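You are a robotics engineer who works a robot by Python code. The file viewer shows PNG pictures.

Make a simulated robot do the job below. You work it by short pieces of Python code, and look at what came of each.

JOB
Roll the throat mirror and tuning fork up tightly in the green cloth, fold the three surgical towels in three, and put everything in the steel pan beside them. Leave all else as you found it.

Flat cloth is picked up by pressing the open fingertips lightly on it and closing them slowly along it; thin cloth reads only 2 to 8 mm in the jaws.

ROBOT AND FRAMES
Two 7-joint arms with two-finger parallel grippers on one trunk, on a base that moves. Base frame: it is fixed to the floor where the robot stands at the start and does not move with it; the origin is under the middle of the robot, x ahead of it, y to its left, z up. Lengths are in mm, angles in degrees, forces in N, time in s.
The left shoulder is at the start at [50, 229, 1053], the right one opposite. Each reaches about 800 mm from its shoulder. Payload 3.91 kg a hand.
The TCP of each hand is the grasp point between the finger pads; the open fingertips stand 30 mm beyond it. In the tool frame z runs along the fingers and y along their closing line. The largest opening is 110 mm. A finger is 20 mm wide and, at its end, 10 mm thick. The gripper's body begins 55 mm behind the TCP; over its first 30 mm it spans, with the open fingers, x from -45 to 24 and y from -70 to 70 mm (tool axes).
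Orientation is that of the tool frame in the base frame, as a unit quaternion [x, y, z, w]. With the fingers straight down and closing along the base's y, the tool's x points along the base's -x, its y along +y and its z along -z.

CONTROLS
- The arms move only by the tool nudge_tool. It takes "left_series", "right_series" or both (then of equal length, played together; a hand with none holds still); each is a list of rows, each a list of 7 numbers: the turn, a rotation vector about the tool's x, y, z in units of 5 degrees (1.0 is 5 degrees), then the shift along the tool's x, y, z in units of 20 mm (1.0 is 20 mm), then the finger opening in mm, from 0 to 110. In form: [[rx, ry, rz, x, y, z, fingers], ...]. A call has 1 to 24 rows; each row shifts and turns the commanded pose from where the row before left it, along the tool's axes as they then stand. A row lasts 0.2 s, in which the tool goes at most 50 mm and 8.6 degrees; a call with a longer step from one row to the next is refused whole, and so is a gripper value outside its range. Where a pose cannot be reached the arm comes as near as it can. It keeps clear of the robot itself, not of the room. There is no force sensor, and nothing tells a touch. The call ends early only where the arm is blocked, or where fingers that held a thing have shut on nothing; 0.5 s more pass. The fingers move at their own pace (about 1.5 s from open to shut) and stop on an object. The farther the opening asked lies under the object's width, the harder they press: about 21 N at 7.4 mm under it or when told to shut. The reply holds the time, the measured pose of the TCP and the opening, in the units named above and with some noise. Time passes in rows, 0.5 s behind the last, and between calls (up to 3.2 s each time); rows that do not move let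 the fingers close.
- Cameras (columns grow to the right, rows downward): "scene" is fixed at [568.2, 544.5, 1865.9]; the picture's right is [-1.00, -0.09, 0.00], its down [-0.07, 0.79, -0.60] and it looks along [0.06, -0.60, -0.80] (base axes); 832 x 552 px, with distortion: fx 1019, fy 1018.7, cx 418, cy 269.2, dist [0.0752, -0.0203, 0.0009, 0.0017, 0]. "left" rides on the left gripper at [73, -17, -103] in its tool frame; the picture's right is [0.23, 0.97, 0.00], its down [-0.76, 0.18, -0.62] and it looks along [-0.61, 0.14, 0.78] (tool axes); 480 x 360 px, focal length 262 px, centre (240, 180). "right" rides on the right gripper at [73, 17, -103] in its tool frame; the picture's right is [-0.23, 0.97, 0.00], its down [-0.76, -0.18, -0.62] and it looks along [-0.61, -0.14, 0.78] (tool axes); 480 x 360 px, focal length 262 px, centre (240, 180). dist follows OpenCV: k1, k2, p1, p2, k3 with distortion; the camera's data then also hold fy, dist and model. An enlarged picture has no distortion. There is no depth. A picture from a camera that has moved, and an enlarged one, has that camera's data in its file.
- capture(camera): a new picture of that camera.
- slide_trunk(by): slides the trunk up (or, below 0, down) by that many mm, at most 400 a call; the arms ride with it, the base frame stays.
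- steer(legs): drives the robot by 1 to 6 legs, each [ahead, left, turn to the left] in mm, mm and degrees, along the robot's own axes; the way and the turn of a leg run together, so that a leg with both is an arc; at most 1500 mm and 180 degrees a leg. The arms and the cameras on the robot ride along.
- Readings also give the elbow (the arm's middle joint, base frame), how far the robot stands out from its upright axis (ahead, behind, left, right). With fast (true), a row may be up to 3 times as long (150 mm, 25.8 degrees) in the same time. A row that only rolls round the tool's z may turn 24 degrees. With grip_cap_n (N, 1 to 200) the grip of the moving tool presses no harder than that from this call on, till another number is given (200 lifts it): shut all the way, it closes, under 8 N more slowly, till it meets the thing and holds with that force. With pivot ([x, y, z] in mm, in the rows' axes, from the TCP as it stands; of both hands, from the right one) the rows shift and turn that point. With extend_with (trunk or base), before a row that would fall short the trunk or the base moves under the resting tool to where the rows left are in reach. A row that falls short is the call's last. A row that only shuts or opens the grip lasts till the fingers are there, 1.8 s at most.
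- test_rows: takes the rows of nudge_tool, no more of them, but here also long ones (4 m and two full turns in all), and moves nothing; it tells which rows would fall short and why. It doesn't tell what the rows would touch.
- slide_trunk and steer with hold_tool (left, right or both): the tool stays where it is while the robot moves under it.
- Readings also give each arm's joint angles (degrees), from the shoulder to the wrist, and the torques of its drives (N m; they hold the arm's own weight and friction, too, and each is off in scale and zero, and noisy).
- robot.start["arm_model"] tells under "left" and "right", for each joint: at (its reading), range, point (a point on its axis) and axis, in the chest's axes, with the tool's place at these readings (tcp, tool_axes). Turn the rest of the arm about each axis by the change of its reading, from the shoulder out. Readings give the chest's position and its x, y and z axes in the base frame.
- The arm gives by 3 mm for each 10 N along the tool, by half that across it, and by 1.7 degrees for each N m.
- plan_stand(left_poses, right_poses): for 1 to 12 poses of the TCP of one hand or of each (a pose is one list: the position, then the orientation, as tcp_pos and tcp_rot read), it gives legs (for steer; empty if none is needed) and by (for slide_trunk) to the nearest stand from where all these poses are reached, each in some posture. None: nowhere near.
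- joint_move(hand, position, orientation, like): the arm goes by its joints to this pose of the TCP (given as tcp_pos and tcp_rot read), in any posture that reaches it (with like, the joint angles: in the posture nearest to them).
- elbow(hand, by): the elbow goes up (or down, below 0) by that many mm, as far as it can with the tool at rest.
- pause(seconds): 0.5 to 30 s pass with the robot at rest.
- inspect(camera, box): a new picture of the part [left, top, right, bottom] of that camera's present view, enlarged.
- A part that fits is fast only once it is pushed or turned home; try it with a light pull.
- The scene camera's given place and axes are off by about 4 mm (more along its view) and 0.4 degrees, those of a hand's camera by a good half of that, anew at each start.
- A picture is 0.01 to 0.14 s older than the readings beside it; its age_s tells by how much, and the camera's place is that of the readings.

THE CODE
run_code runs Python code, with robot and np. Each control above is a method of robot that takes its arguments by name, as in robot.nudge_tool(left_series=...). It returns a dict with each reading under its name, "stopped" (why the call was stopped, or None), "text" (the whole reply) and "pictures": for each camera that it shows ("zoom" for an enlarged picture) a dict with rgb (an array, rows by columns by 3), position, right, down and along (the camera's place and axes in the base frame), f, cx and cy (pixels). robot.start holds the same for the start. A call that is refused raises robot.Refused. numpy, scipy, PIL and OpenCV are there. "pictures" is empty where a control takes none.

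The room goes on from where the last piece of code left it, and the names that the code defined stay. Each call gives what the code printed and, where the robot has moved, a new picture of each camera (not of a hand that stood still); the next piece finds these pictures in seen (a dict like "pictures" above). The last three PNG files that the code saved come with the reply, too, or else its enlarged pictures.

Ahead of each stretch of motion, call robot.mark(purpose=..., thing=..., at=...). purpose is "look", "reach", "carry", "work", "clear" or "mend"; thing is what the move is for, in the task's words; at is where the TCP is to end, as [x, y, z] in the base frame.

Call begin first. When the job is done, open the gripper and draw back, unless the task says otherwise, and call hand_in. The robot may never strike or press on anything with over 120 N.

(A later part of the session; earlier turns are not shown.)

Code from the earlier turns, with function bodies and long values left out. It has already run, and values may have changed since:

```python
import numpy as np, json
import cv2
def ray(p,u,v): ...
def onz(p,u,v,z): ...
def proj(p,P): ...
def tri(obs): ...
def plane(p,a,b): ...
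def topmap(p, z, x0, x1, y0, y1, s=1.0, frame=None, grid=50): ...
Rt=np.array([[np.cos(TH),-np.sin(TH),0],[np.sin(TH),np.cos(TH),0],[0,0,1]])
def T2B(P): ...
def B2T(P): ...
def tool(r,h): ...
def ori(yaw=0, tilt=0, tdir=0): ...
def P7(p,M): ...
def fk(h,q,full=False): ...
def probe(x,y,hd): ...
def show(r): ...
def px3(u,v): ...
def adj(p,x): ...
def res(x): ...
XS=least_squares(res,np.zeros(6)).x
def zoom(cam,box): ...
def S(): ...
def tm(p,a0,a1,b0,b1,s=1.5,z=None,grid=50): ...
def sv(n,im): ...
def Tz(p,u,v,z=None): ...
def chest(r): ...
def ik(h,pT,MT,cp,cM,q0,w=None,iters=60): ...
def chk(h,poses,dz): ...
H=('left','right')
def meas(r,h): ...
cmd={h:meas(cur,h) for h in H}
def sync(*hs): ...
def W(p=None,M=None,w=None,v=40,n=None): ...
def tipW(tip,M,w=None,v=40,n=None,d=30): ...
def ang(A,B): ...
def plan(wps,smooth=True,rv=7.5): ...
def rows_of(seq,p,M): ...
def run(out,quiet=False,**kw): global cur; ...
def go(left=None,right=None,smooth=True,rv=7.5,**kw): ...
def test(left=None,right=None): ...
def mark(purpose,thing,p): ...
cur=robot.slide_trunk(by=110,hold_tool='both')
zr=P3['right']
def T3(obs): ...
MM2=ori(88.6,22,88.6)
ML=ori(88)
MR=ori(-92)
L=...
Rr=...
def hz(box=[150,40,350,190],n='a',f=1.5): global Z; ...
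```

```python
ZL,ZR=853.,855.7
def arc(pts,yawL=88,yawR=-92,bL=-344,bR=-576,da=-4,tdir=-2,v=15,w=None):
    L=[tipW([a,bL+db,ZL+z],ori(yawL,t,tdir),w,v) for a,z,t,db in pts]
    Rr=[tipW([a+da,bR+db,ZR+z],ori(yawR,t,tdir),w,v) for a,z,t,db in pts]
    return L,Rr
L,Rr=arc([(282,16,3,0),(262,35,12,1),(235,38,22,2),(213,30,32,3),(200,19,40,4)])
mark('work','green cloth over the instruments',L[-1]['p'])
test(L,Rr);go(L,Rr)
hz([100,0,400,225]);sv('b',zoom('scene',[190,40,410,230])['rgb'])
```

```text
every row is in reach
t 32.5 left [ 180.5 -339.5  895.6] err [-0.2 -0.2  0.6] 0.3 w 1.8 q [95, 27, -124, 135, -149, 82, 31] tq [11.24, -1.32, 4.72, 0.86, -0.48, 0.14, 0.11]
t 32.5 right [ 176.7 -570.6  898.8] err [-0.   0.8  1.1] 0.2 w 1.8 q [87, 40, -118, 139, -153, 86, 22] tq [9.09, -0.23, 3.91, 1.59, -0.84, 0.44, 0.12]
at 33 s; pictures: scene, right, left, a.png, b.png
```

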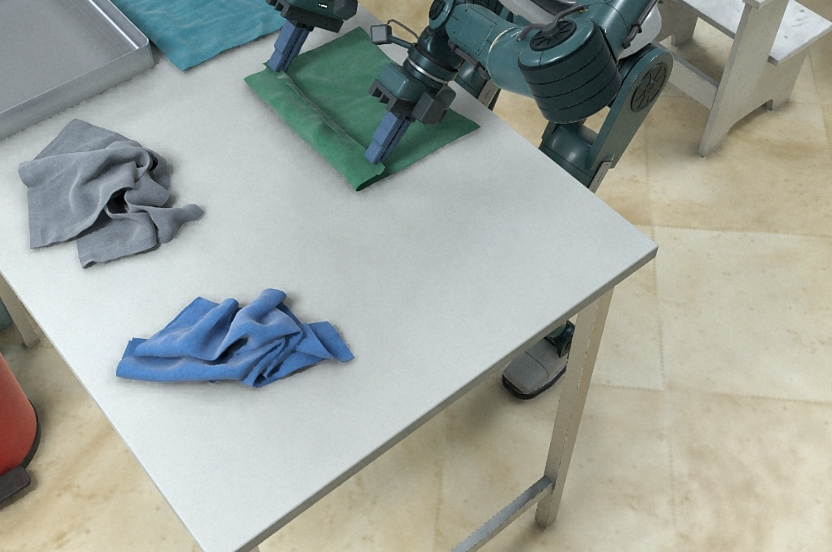

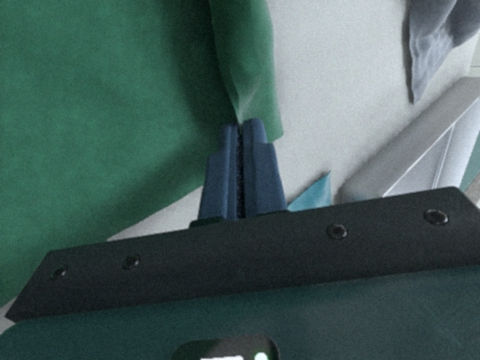

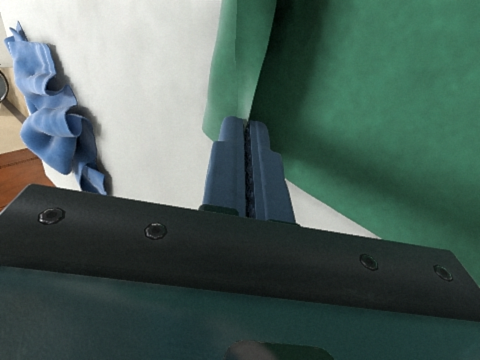

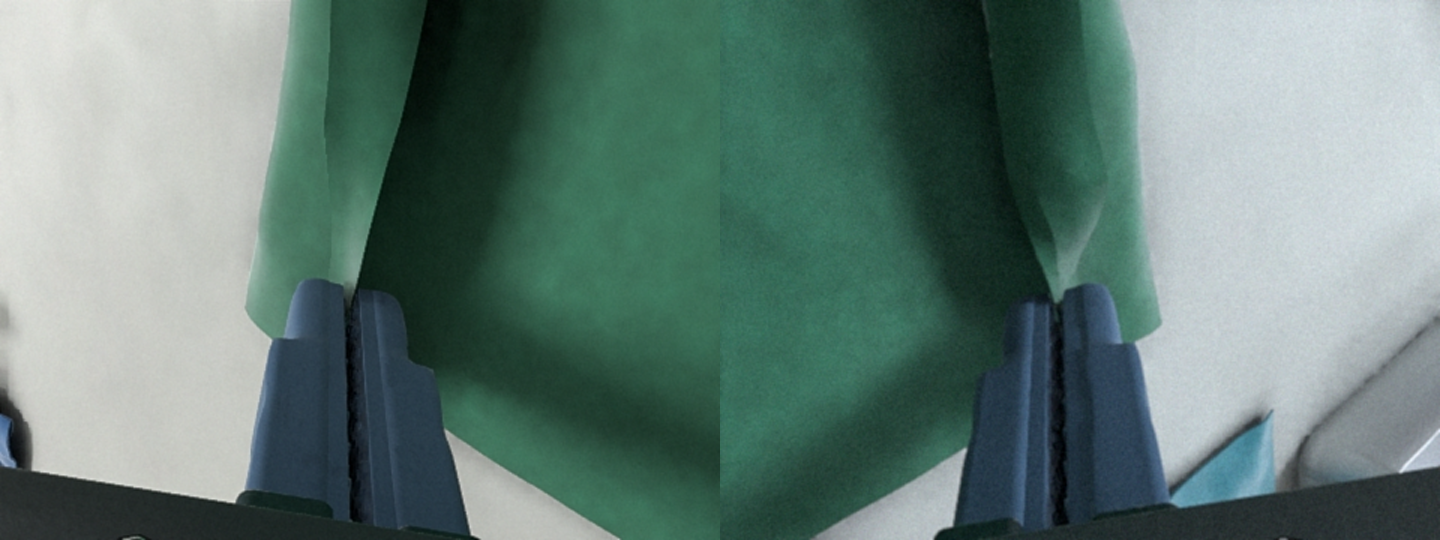

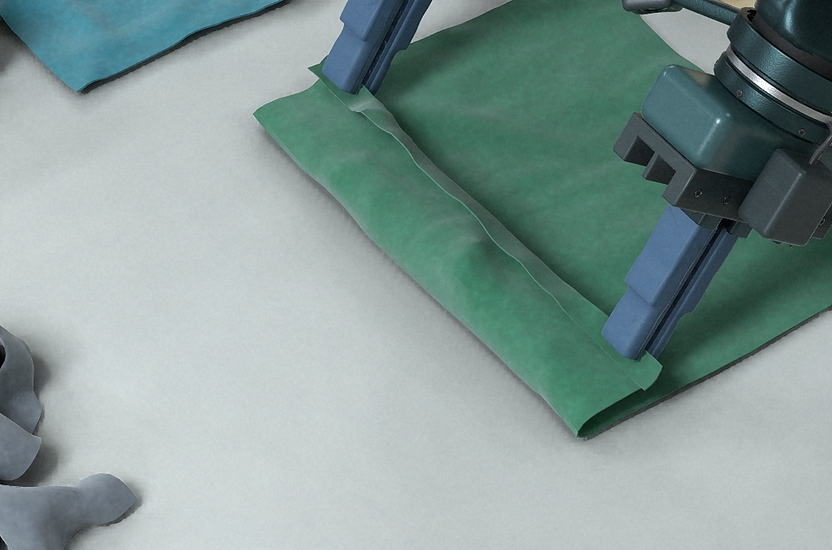

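```python
L,Rr=arc([(199,12,40,4)],v=8)
mark('work','green cloth over the instruments',L[-1]['p'])
go(L,Rr,quiet=True)
go([W(w=14)],[W(w=14)],quiet=True)
L,Rr=arc([(188,20,38,4),(180,50,28,4)],v=20)
L+=[tipW([170,-230,960],ori(75,0,0),40)]
Rr+=[tipW([235,-480,925],ori(-92,0,0),60)]
mark('reach','green cloth with the instruments',Rr[-1]['p'])
test(L,Rr);go(L,Rr)
zs=zoom('scene',[200,20,440,230]);sv('b',zs['rgb'])
sv('a',np.hstack([tm(zs,100,300,-620,-290,2.5),tm(robot.capture(camera='right')['pictures']['right'],100,300,-620,-290,2.5)]))
```

```text
every row is in reach
t 36.6 left [ 169.1 -230.4  990.6] err [-0.9 -0.4  0.6] 0.4 w 39.8 q [114, 54, -114, 125, -81, 79, -37] tq [10.6, -3.32, 5.46, -0.99, -0.11, -0.09, 0.16]
t 36.6 right [ 233.9 -479.6  956.2] err [-1.1  0.4  1.2] 0.3 w 60.2 q [95, 23, -99, 100, -87, 82, -12] tq [12.54, -0.45, 5.51, -0.43, -0.07, 0.17, 0.03]
at 37 s; pictures: scene, right, left, b.png, a.png
```

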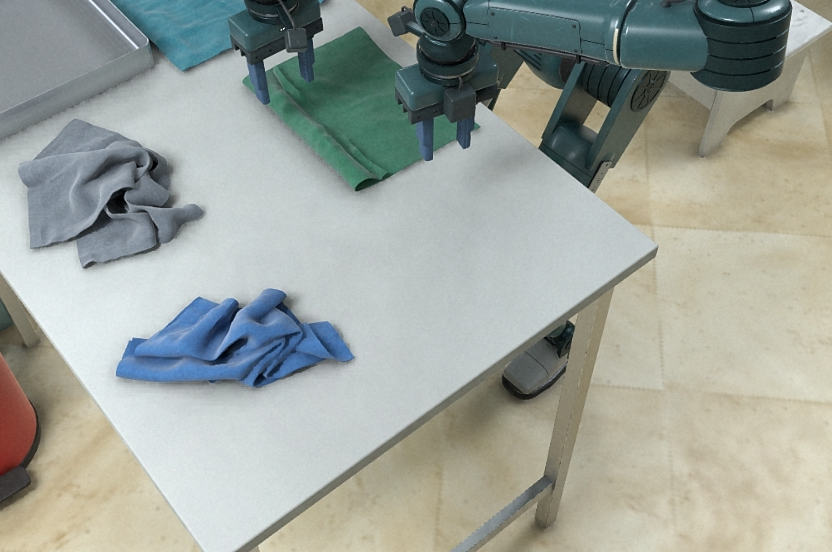

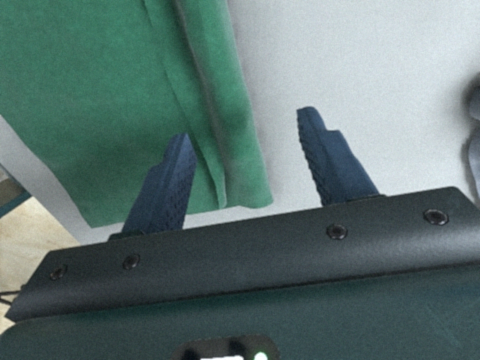

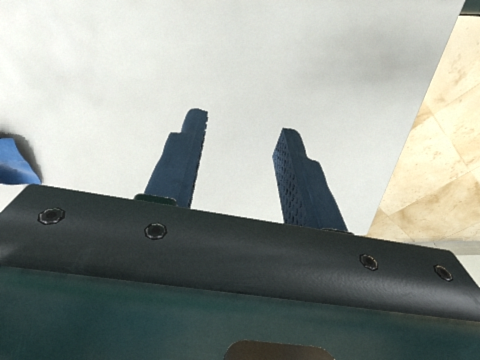

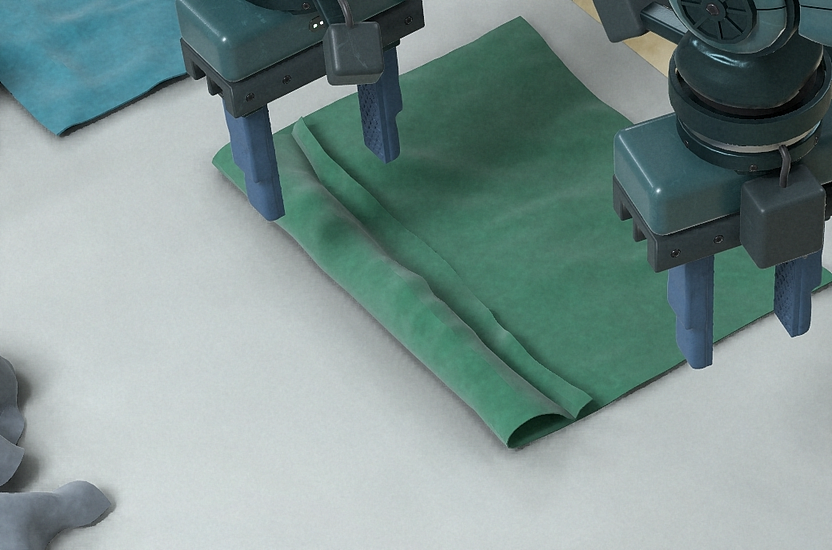

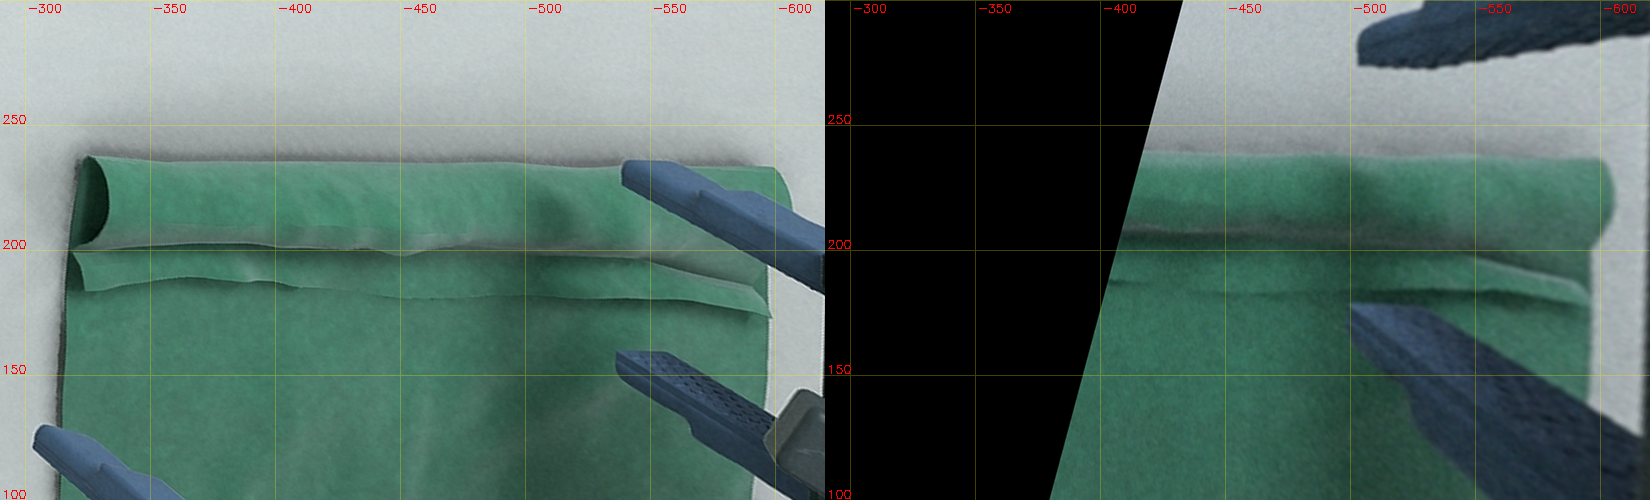

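```python
sv('a',zoom('scene',[255,85,395,200])['rgb'])
sv('b',cv2.resize(zoom('right',[60,0,360,225])['rgb'],None,fx=2,fy=2,interpolation=cv2.INTER_CUBIC))
```

```text
at 37 s; pictures: a.png, b.png
```

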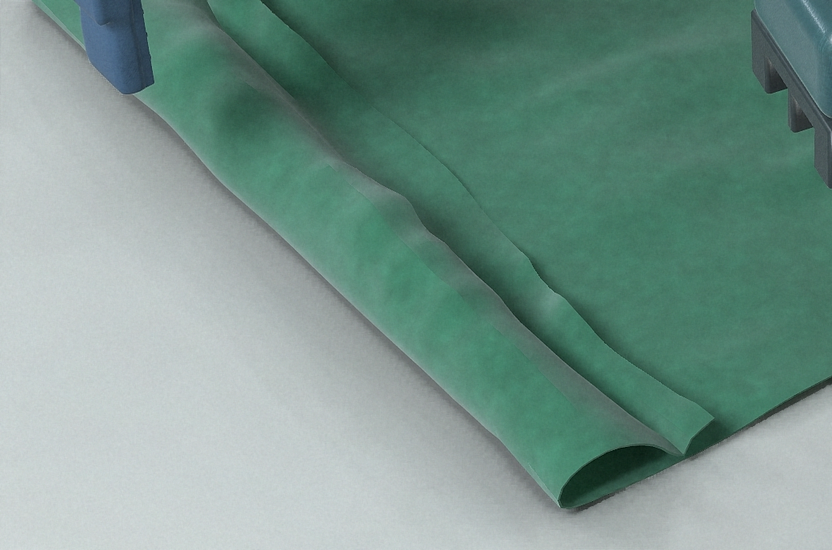

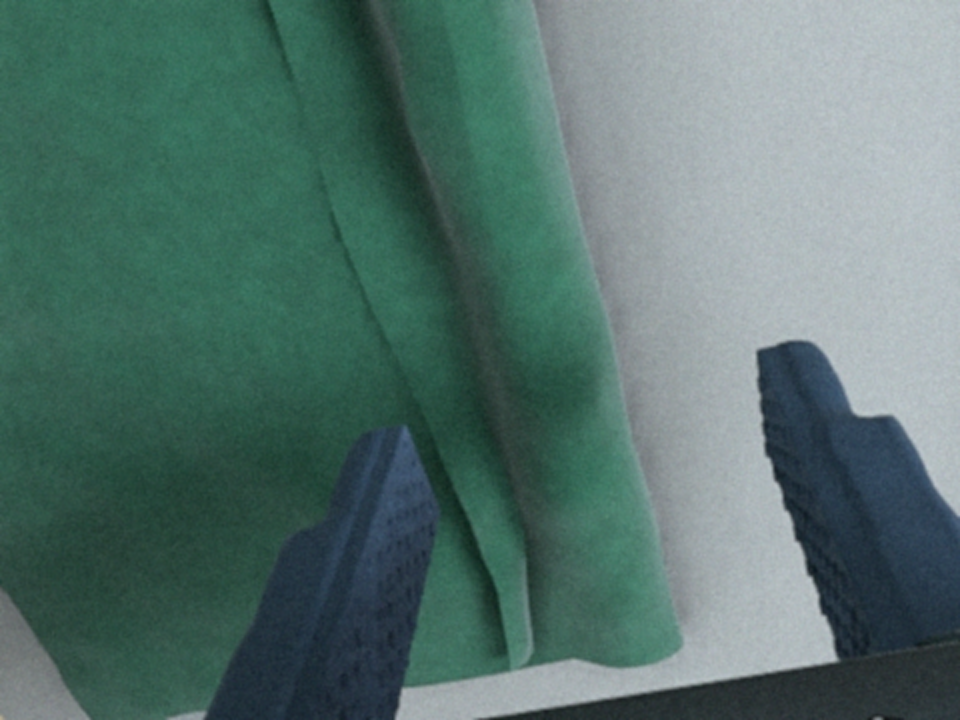

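```python
Z0=855.2; BR=-446.; HD=-1.
def fc(th): t=np.radians(th);return np.array([np.sin(t),-np.cos(t)]),np.array([np.cos(t),np.sin(t)])
def RW(az,th,w=None,v=40,n=None):
    return tipW([az[0],BR+(az[0]-220)*np.tan(np.radians(HD)),Z0+az[1]],ori(-90+HD,th,HD),w,v,n)
def grip_plan(aFar,th0,wexp,zF=None):
    f,c=fc(th0);zF=9*abs(np.sin(np.radians(th0)))+1 if zF is None else zF
    wo=wexp+16
    F1=np.array([aFar+5,zF]);t1=F1-c*wo/2
    t2=np.array([aFar-1,zF])-c*wexp/2
    return [RW(t1-f*22+[0,4],th0,wo),RW(t1,th0,v=12)],[RW((t1+t2)/2,th0,wexp+6),RW(t2,th0,0),W(n=2)]
A_,B_=grip_plan(238,-20,27)
mark('reach','green cloth with the instruments',B_[1]['p'])
go(right=A_);go(right=B_,grip_cap_n=15)
def rv(box=[215,10,435,200]):
    global zs
    zs=zoom('scene',box);sv('b',zs['rgb'])
rv()
```

```text
t 38.1 right [ 232.3 -445.7  895.8] err [-0.8  0.5  1. ] 0.2 w 43.2 q [85, 12, -99, 77, -75, 88, -26] tq [13.79, -1.01, 4.94, 0.44, 0.05, 0.19, 0.12]
t 39.5 right [ 233.7 -445.4  895. ] err [-0.9  0.8  2.9] 0.3 w 15.5 q [84, 12, -99, 77, -75, 88, -26] tq [12.64, -0.5, 4.16, -0.1, -0.14, 0.01, 0.04]
at 40 s; pictures: scene, right, b.png
```

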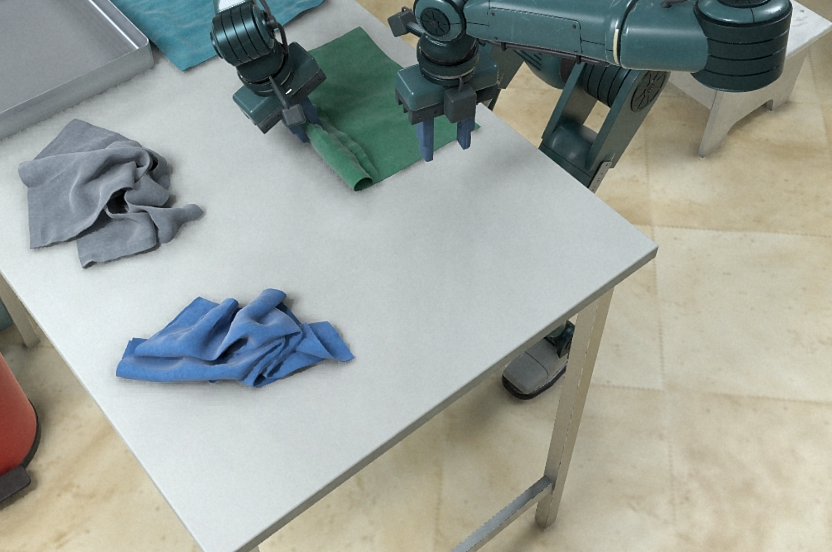

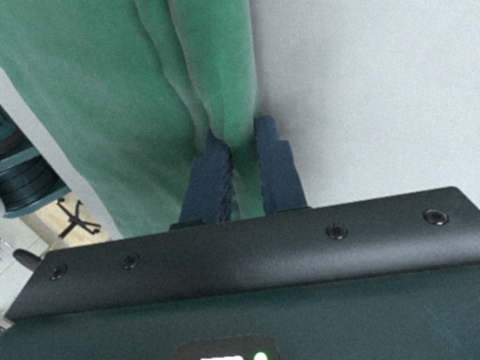

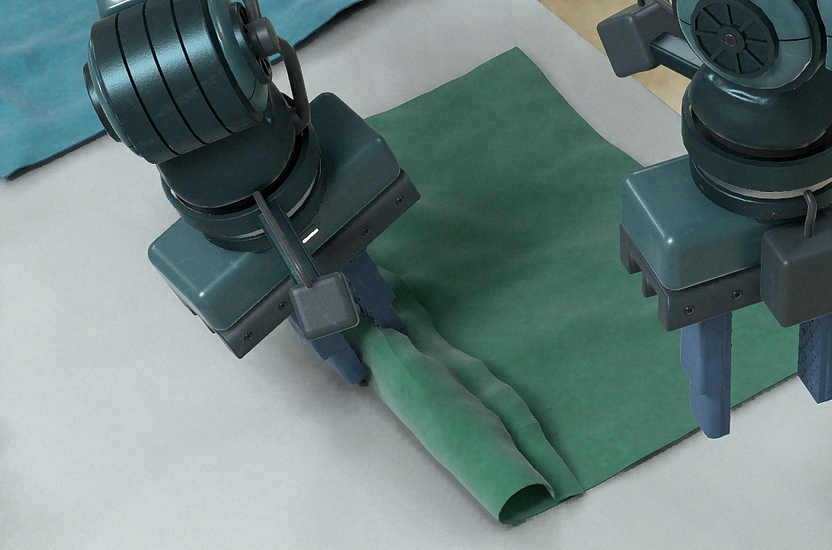

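```python
sv('a',cv2.resize(zoom('right',[120,0,360,230])['rgb'],None,fx=2,fy=2,interpolation=cv2.INTER_CUBIC))
sv('b',zoom('scene',[280,100,400,205])['rgb'])
```

```text
at 40 s; pictures: a.png, b.png
```

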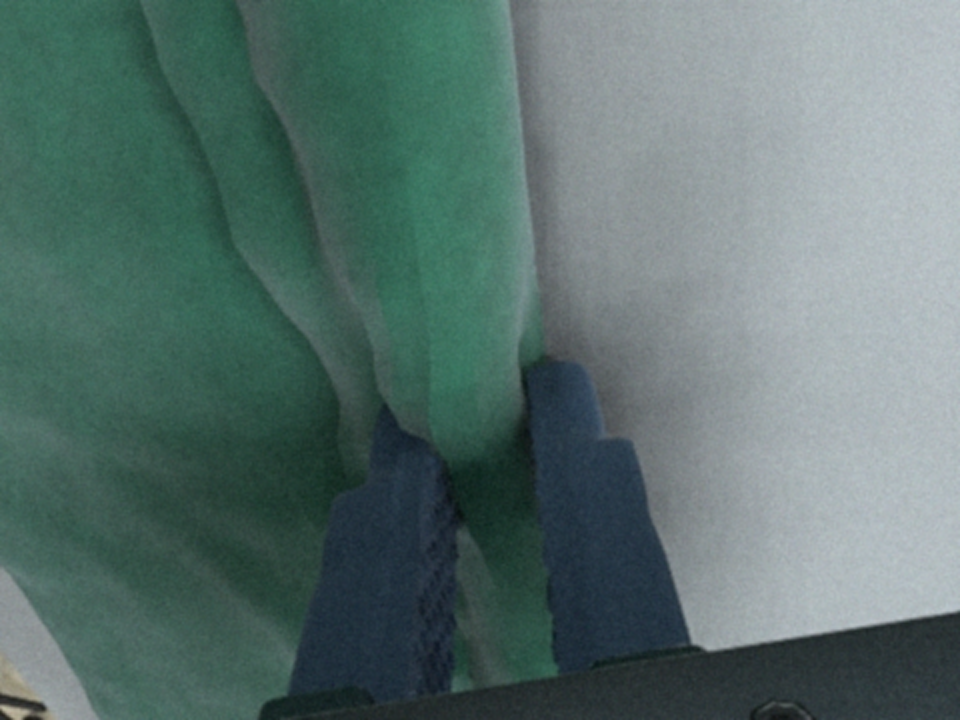

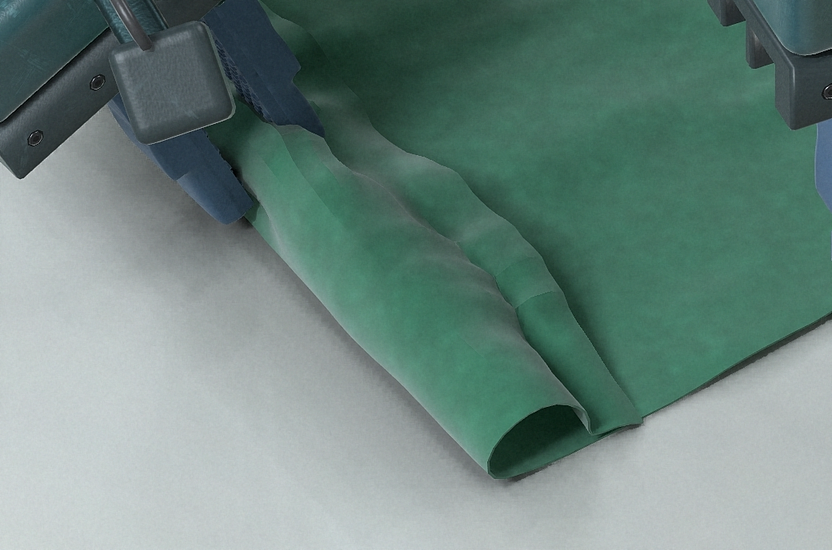

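```python
def turn_plan(c0,th0,th1,w,adv=8,zmin=2.5,k=4):
    out=[]
    for i in range(1,k+1):
        u=i/k;th=th0+(th1-th0)*u
        z=max(c0[1]+2*min(1,2*u),zmin+(w/2+9)*abs(np.sin(np.radians(th))))
        out.append(RW([c0[0]-adv*u,z],th))
    return out
def tipaz(h='right',m=True):
    p,M=meas(cur,h) if m else cmd[h];t=p+30*M[:,2];return np.array([t[0],t[2]-Z0])
c0=tipaz();print(c0)
T_=turn_plan(c0,-20,55,15.5)
mark('work','roll the green cloth',T_[-1]['p'])
test(right=T_);go(right=T_,rv=8.3)
rv()
```

```text
[223.37430504  11.63291445]
every row is in reach
t 43.0 right [ 190.1 -444.8  891.1] err [-0.7  0.6  2.5] 0.3 w 15.5 q [90, 5, -125, 123, -154, 97, 43] tq [9.73, -0.31, 3.46, 0.71, -0.5, 0.58, 0.06]
at 43 s; pictures: scene, right, b.png
```

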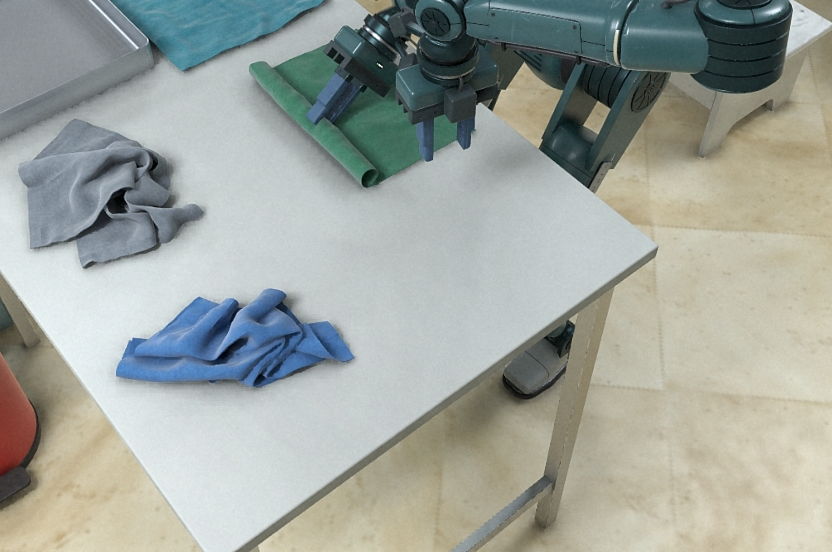

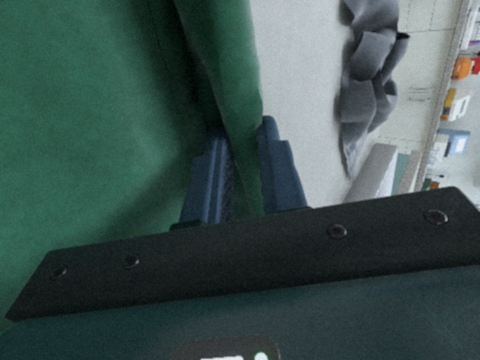

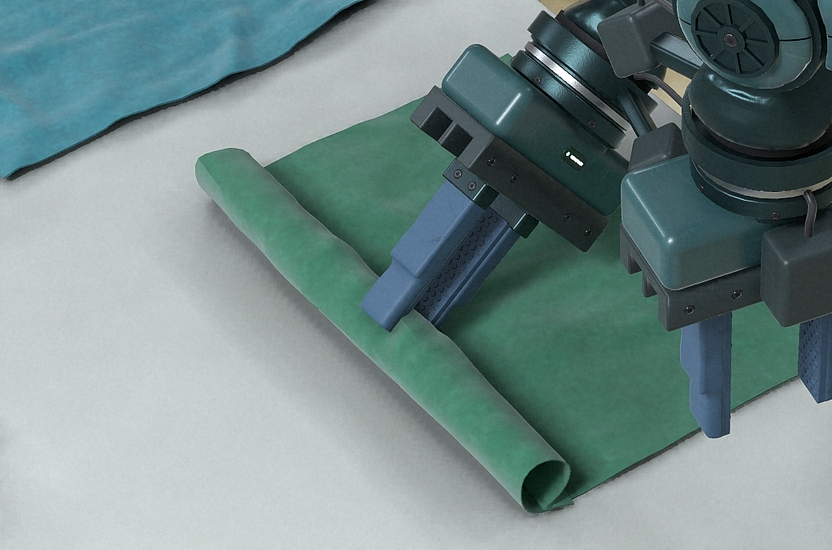

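```python
def release_plan(c1,th1,w,aNext,th0=-20,wo=44):
    f,c=fc(th1);w2=w+9
    p1=c1+c*4
    return [RW(p1,th1,w2,n=2),RW(p1+[-12,0],th1-4,v=7),RW(p1+[-22,10],th1-14),RW([aNext-8,48],15,wo),RW([aNext+10,44],th0)]
c1=tipaz(m=False)
Rp=release_plan(c1,55,15.5,205)
mark('work','roll the green cloth',Rp[-1]['p'])
go(right=Rp,rv=8.3)
def rmap(a0=80,a1=280):
    global zs,zr
    zs=zoom('scene',[215,10,435,200]);sv('b',zs['rgb']);zr=robot.capture(camera='right')['pictures']['right']
    sv('a',np.hstack([tm(zs,a0,a1,-620,-290,2.5,grid=20),tm(zr,a0,a1,-620,-290,2.5,grid=20,z=866)]))
rmap()
```

```text
t 46.6 right [ 224.1 -445.5  929.2] err [-1.2  0.5  1.8] 0.4 w 44.5 q [88, 14, -97, 81, -72, 90, -23] tq [13.33, -0.69, 5.16, 0.14, 0.18, 0.26, 0.05]
at 47 s; pictures: scene, right, b.png, a.png
```

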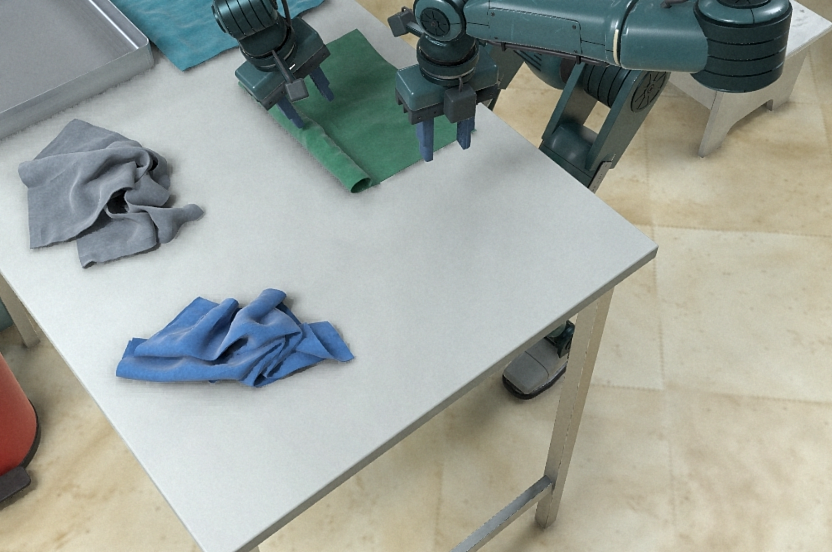

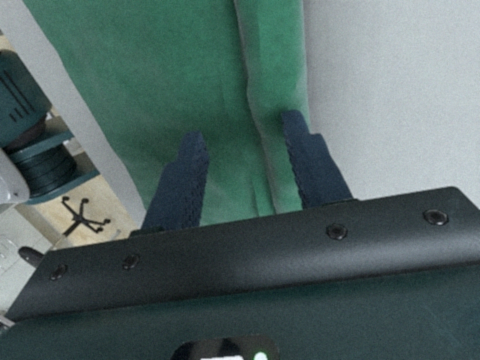

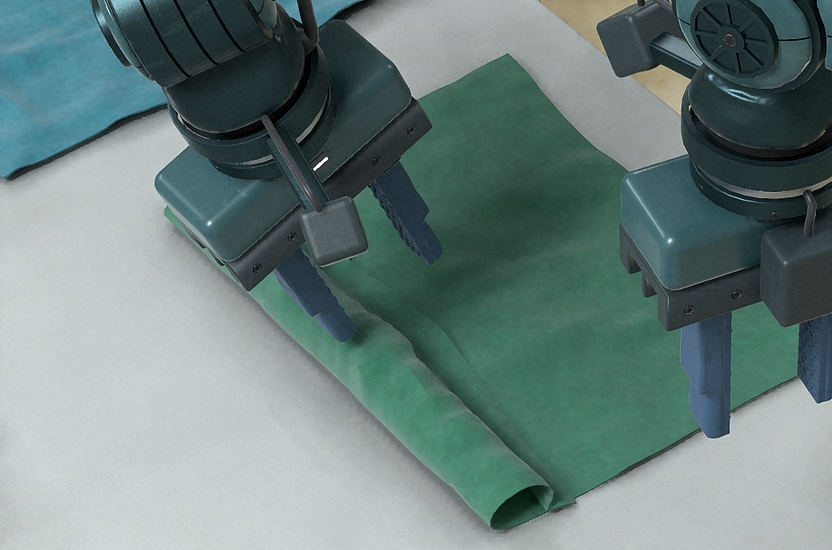

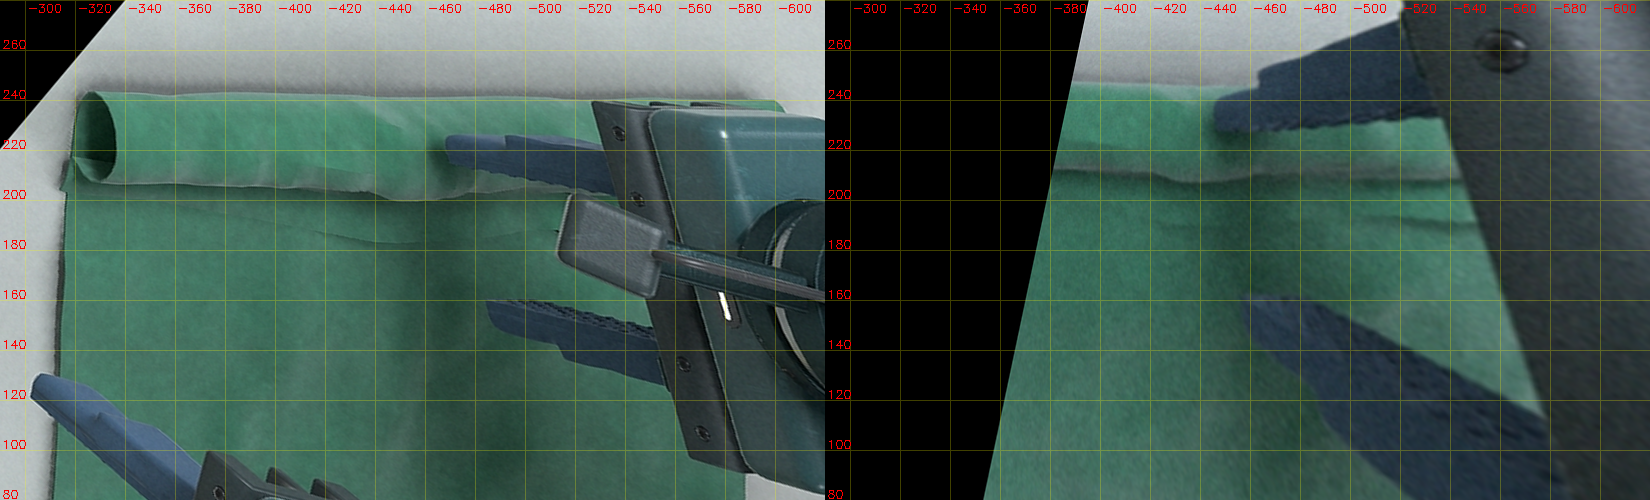

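```python
print('near corners',Tz(zs,510,54).round(1))
BH={'right':-457.,'left':-418.};ZH={'right':855.2,'left':852.5};YH={'right':-90.,'left':90.}
def HW(h,c,th,w=None,deep=9,db=0,v=40,n=None,lat=0):
    f,cc=fc(th);t=np.array(c,float)+f*deep+cc*lat
    s=1 if h=='left' else -1
    return tipW([t[0],BH[h]+s*db+(t[0]-220)*np.tan(np.radians(HD)),ZH[h]+t[1]],ori(YH[h]+HD,th,HD),w,v,n)
C0=[230,11.5]
A_=[HW('right',C0,-8,46,deep=-18),HW('right',C0,-4,v=10)]
mark('reach','green cloth with the instruments',A_[-1]['p'])
go(right=A_)
go(right=[W(w=34),W(w=0),W(n=2)],grip_cap_n=15)
sv('a',cv2.resize(zoom('right',[120,0,360,230])['rgb'],None,fx=2,fy=2,interpolation=cv2.INTER_CUBIC));rv()
```

```text
near corners [  30.7 -585.4  855. ]
t 47.9 right [ 230.4 -456.5  889.1] err [-1.1  0.7  1.5] 0.2 w 44.5 q [87, 18, -102, 93, -89, 78, -14] tq [13.05, 0.15, 5.14, 0.31, -0.11, 0.06, 0.05]
t 49.5 right [ 230.3 -456.4  889.5] err [-1.2  0.8  1.9] 0.3 w 26.0 q [88, 18, -102, 93, -89, 78, -14] tq [12.88, -0.1, 4.87, 0.19, -0.1, 0.12, 0.1]
at 50 s; pictures: scene, right, a.png, b.png
```

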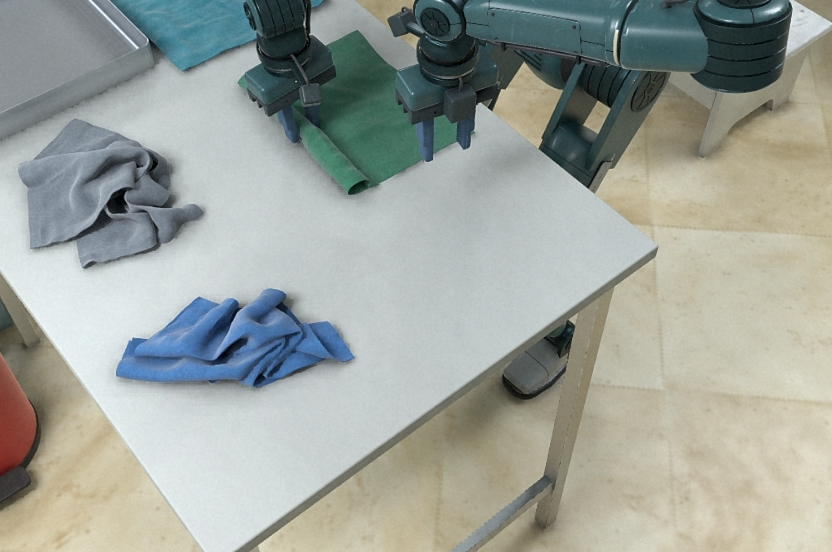

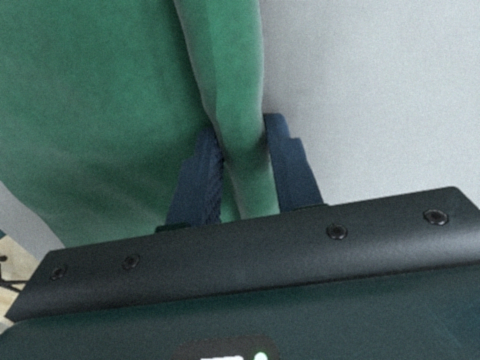

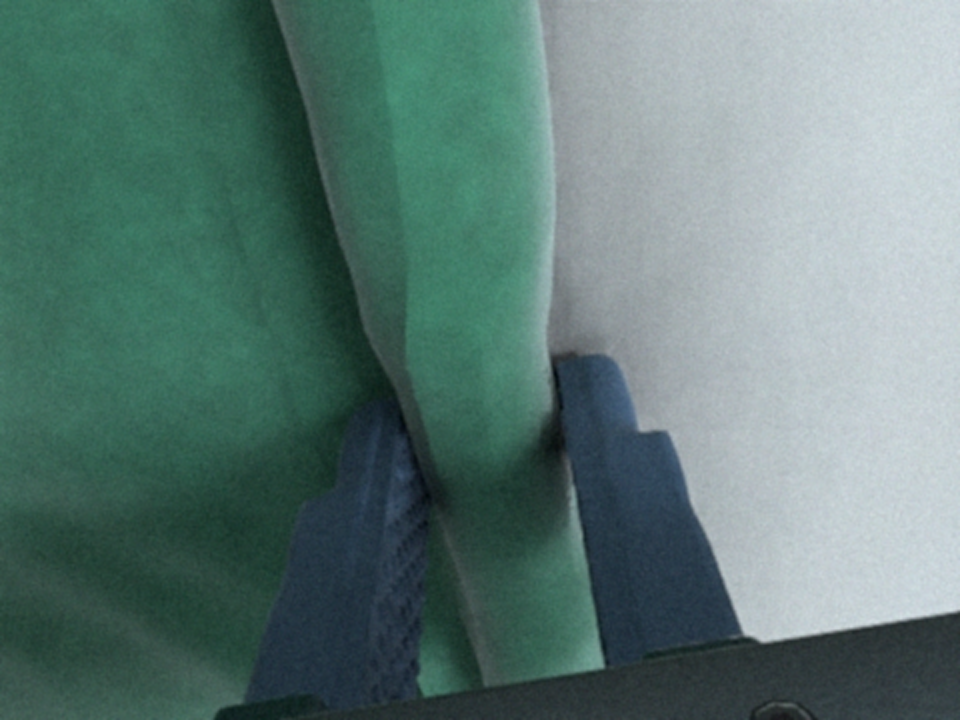

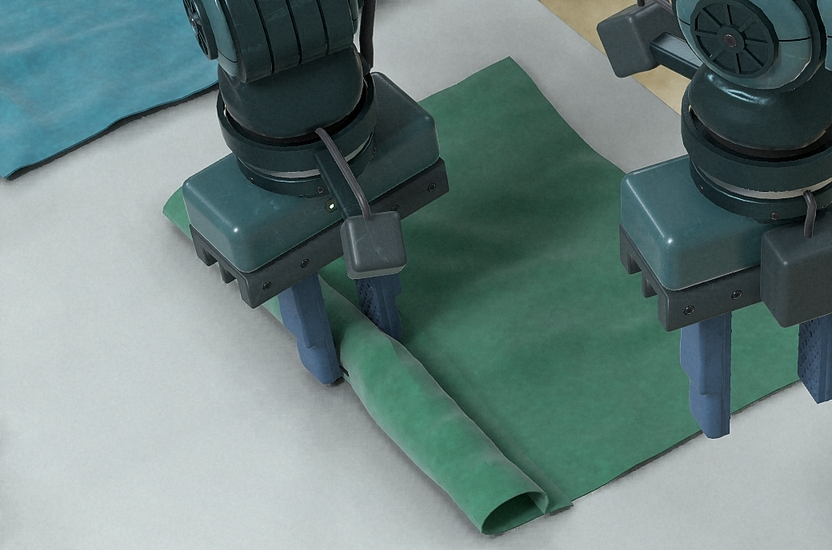

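```python
CA=[232,31]
for th1 in (60,65,70):
  for th0 in (-35,-45):
    Rr=[HW('right',[231,22],15),HW('right',CA,40),HW('right',CA,th1),W(),W()]
    L=[HW('left',CA,0,46,deep=-70,db=170),HW('left',CA,th0+10,deep=-55,db=140),HW('left',CA,th0,deep=-45,db=90),HW('left',CA,th0,deep=-25),HW('left',CA,th0)]
    print(th1,th0);test(L,Rr)
```

```text
60 -35
every row is in reach
60 -45
every row is in reach
65 -35
every row is in reach
65 -45
every row is in reach
70 -35
every row is in reach
70 -45
every row is in reach
at 50 s; pictures: scene
```

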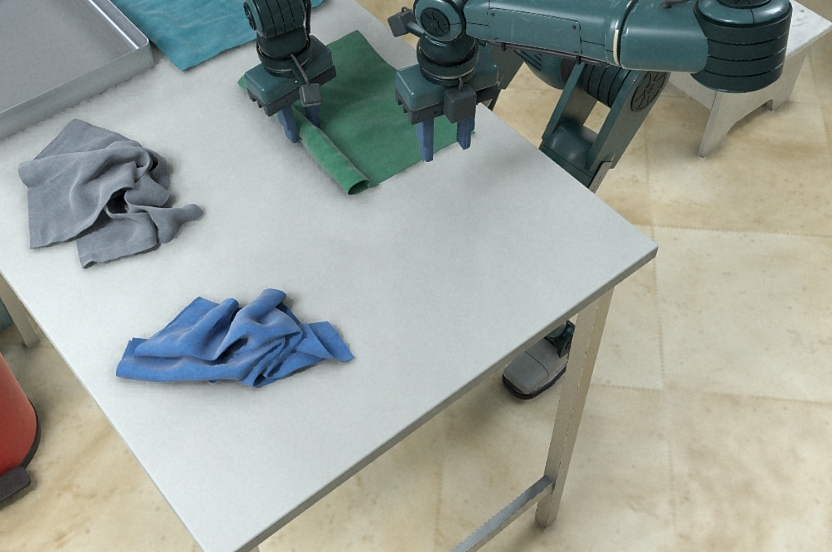

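```python
CA=[232,35]
Rr=[HW('right',[231,24],15,deep=7),HW('right',[232,33],42,deep=7),HW('right',CA,65,deep=7)]
L=[HW('left',CA,-5,44,deep=-70,db=175),HW('left',CA,-22,deep=-50,db=110),HW('left',CA,-30,deep=-28,db=10)]
mark('work','roll the green cloth',Rr[-1]['p'])
test(L,Rr);go(L,Rr,rv=8.3)
hz([100,0,400,225]);rv()
```

```text
every row is in reach
t 52.1 left [ 259.7 -408.9  938.3] err [-1.3 -0.2  0.6] 0.3 w 43.8 q [93, 6, -108, 61, -55, 95, -40] tq [16.82, -0.55, 5.43, -1.13, 0.43, 0.26, 0.13]
t 52.1 right [ 210.8 -456.   901.2] err [-0.4  0.8  1.3] 0.2 w 25.7 q [89, 5, -129, 122, -164, 102, 44] tq [10.93, -0.41, 3.76, 0.76, -0.92, 0.9, 0.04]
at 53 s; pictures: scene, right, left, a.png, b.png
```

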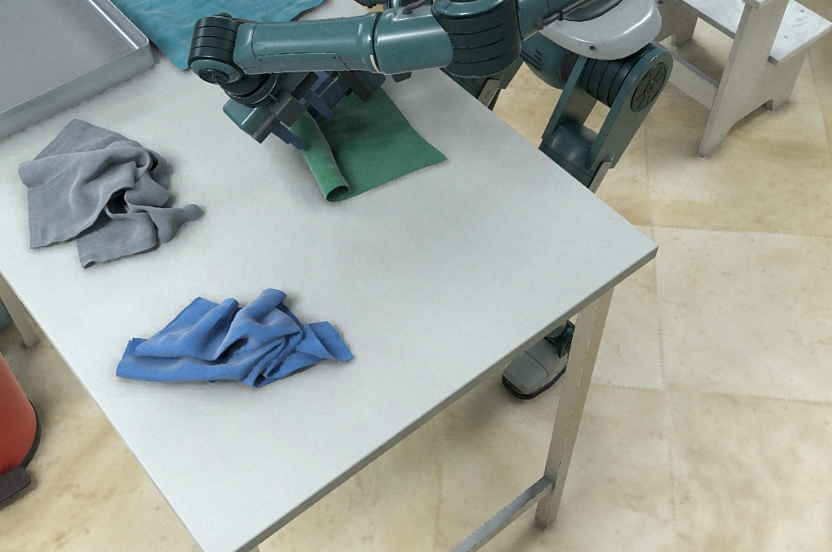

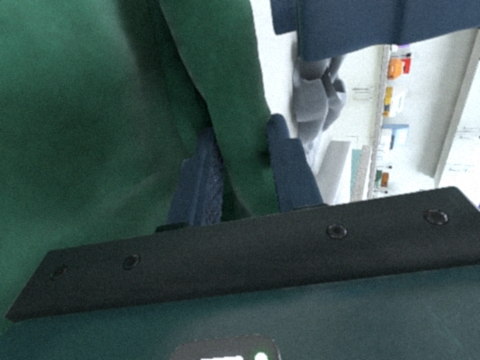

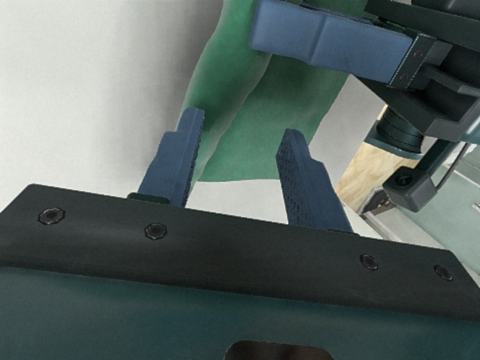

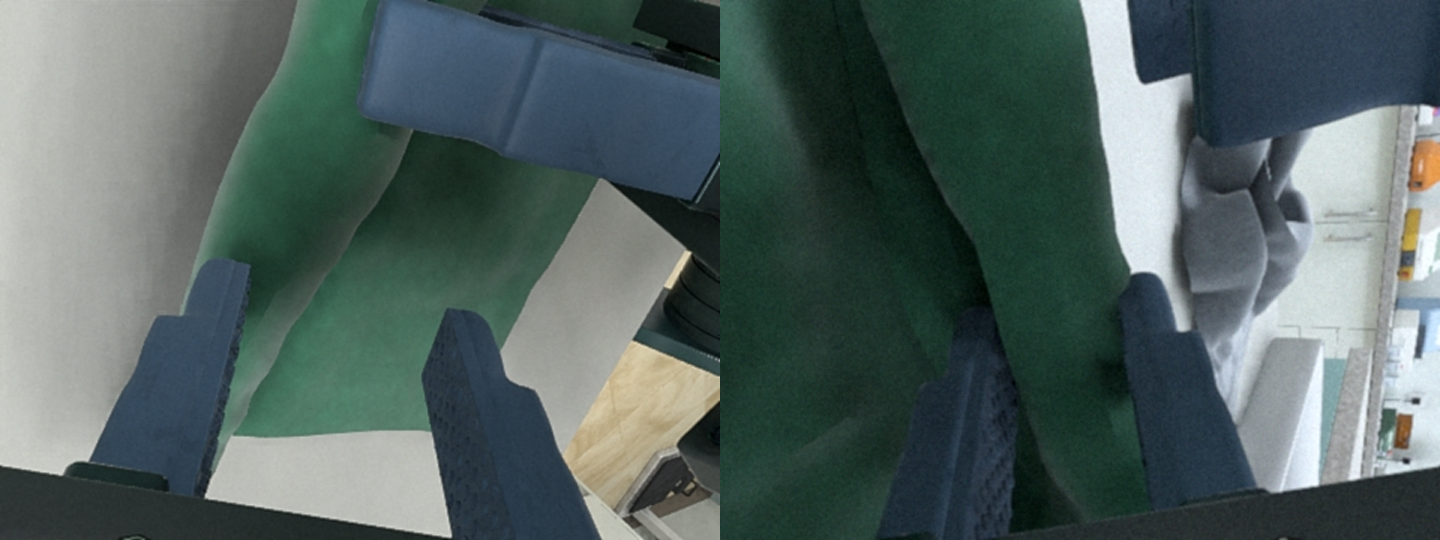

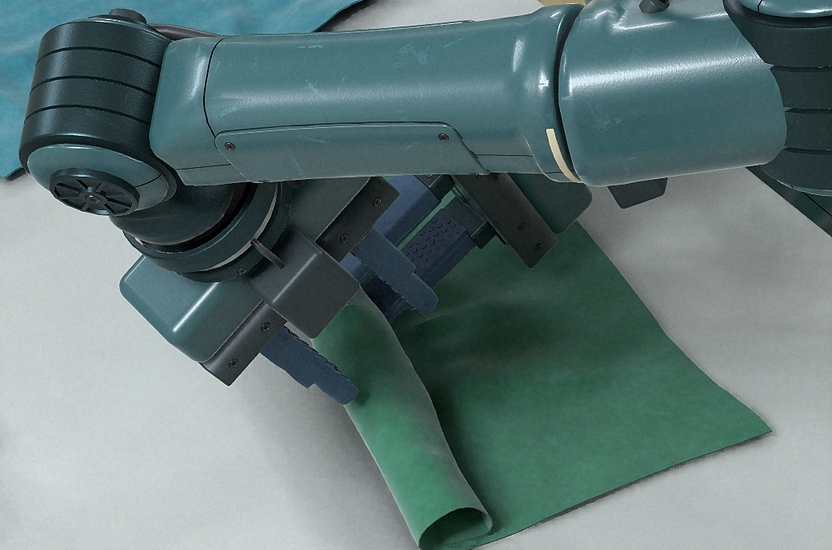

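```python
def rayT(p,u,v):
    o,d=ray(p,u,v);return B2T(o),Rt.T@d
def onb(p,u,v,b):
    o,d=rayT(p,u,v);return o+d*(b-o[1])/d[1]
def overlay(p,pts,f=1.0,col=(255,0,0),im=None):
    if im is None: im=cv2.resize(p['rgb'],None,fx=f,fy=f,interpolation=cv2.INTER_CUBIC)
    for u,v in proj(p,T2B(np.array(pts,float))): 
        if abs(u)<5000 and abs(v)<5000: cv2.circle(im,(int(u*f),int(v*f)),2,col,-1)
    return im
def ring(c,b,r=13,z0=855): return [[c[0]+r*np.cos(t),b,z0+c[1]+r*np.sin(t)] for t in np.linspace(0,6.28,24)]
zs=zoom('scene',[270,60,470,230])
print(Tz(adj(seen['scene'],XS),445,160).round(),Tz(adj(seen['scene'],XS),330,201).round())
pts=ring(CA,-457)+ring(CA,-415)+ring(CA,-370)+ring(CA,-320)
sv('b',overlay(zs,pts,1.5))
Z={h:zoom(h,[60,0,420,270]) for h in H}
sv('a',np.hstack([overlay(Z[h],pts,1.6) for h in H]))
```

```text
[ 109. -291.  855.] [ 274. -332.  855.]
at 53 s; pictures: b.png, a.png
```

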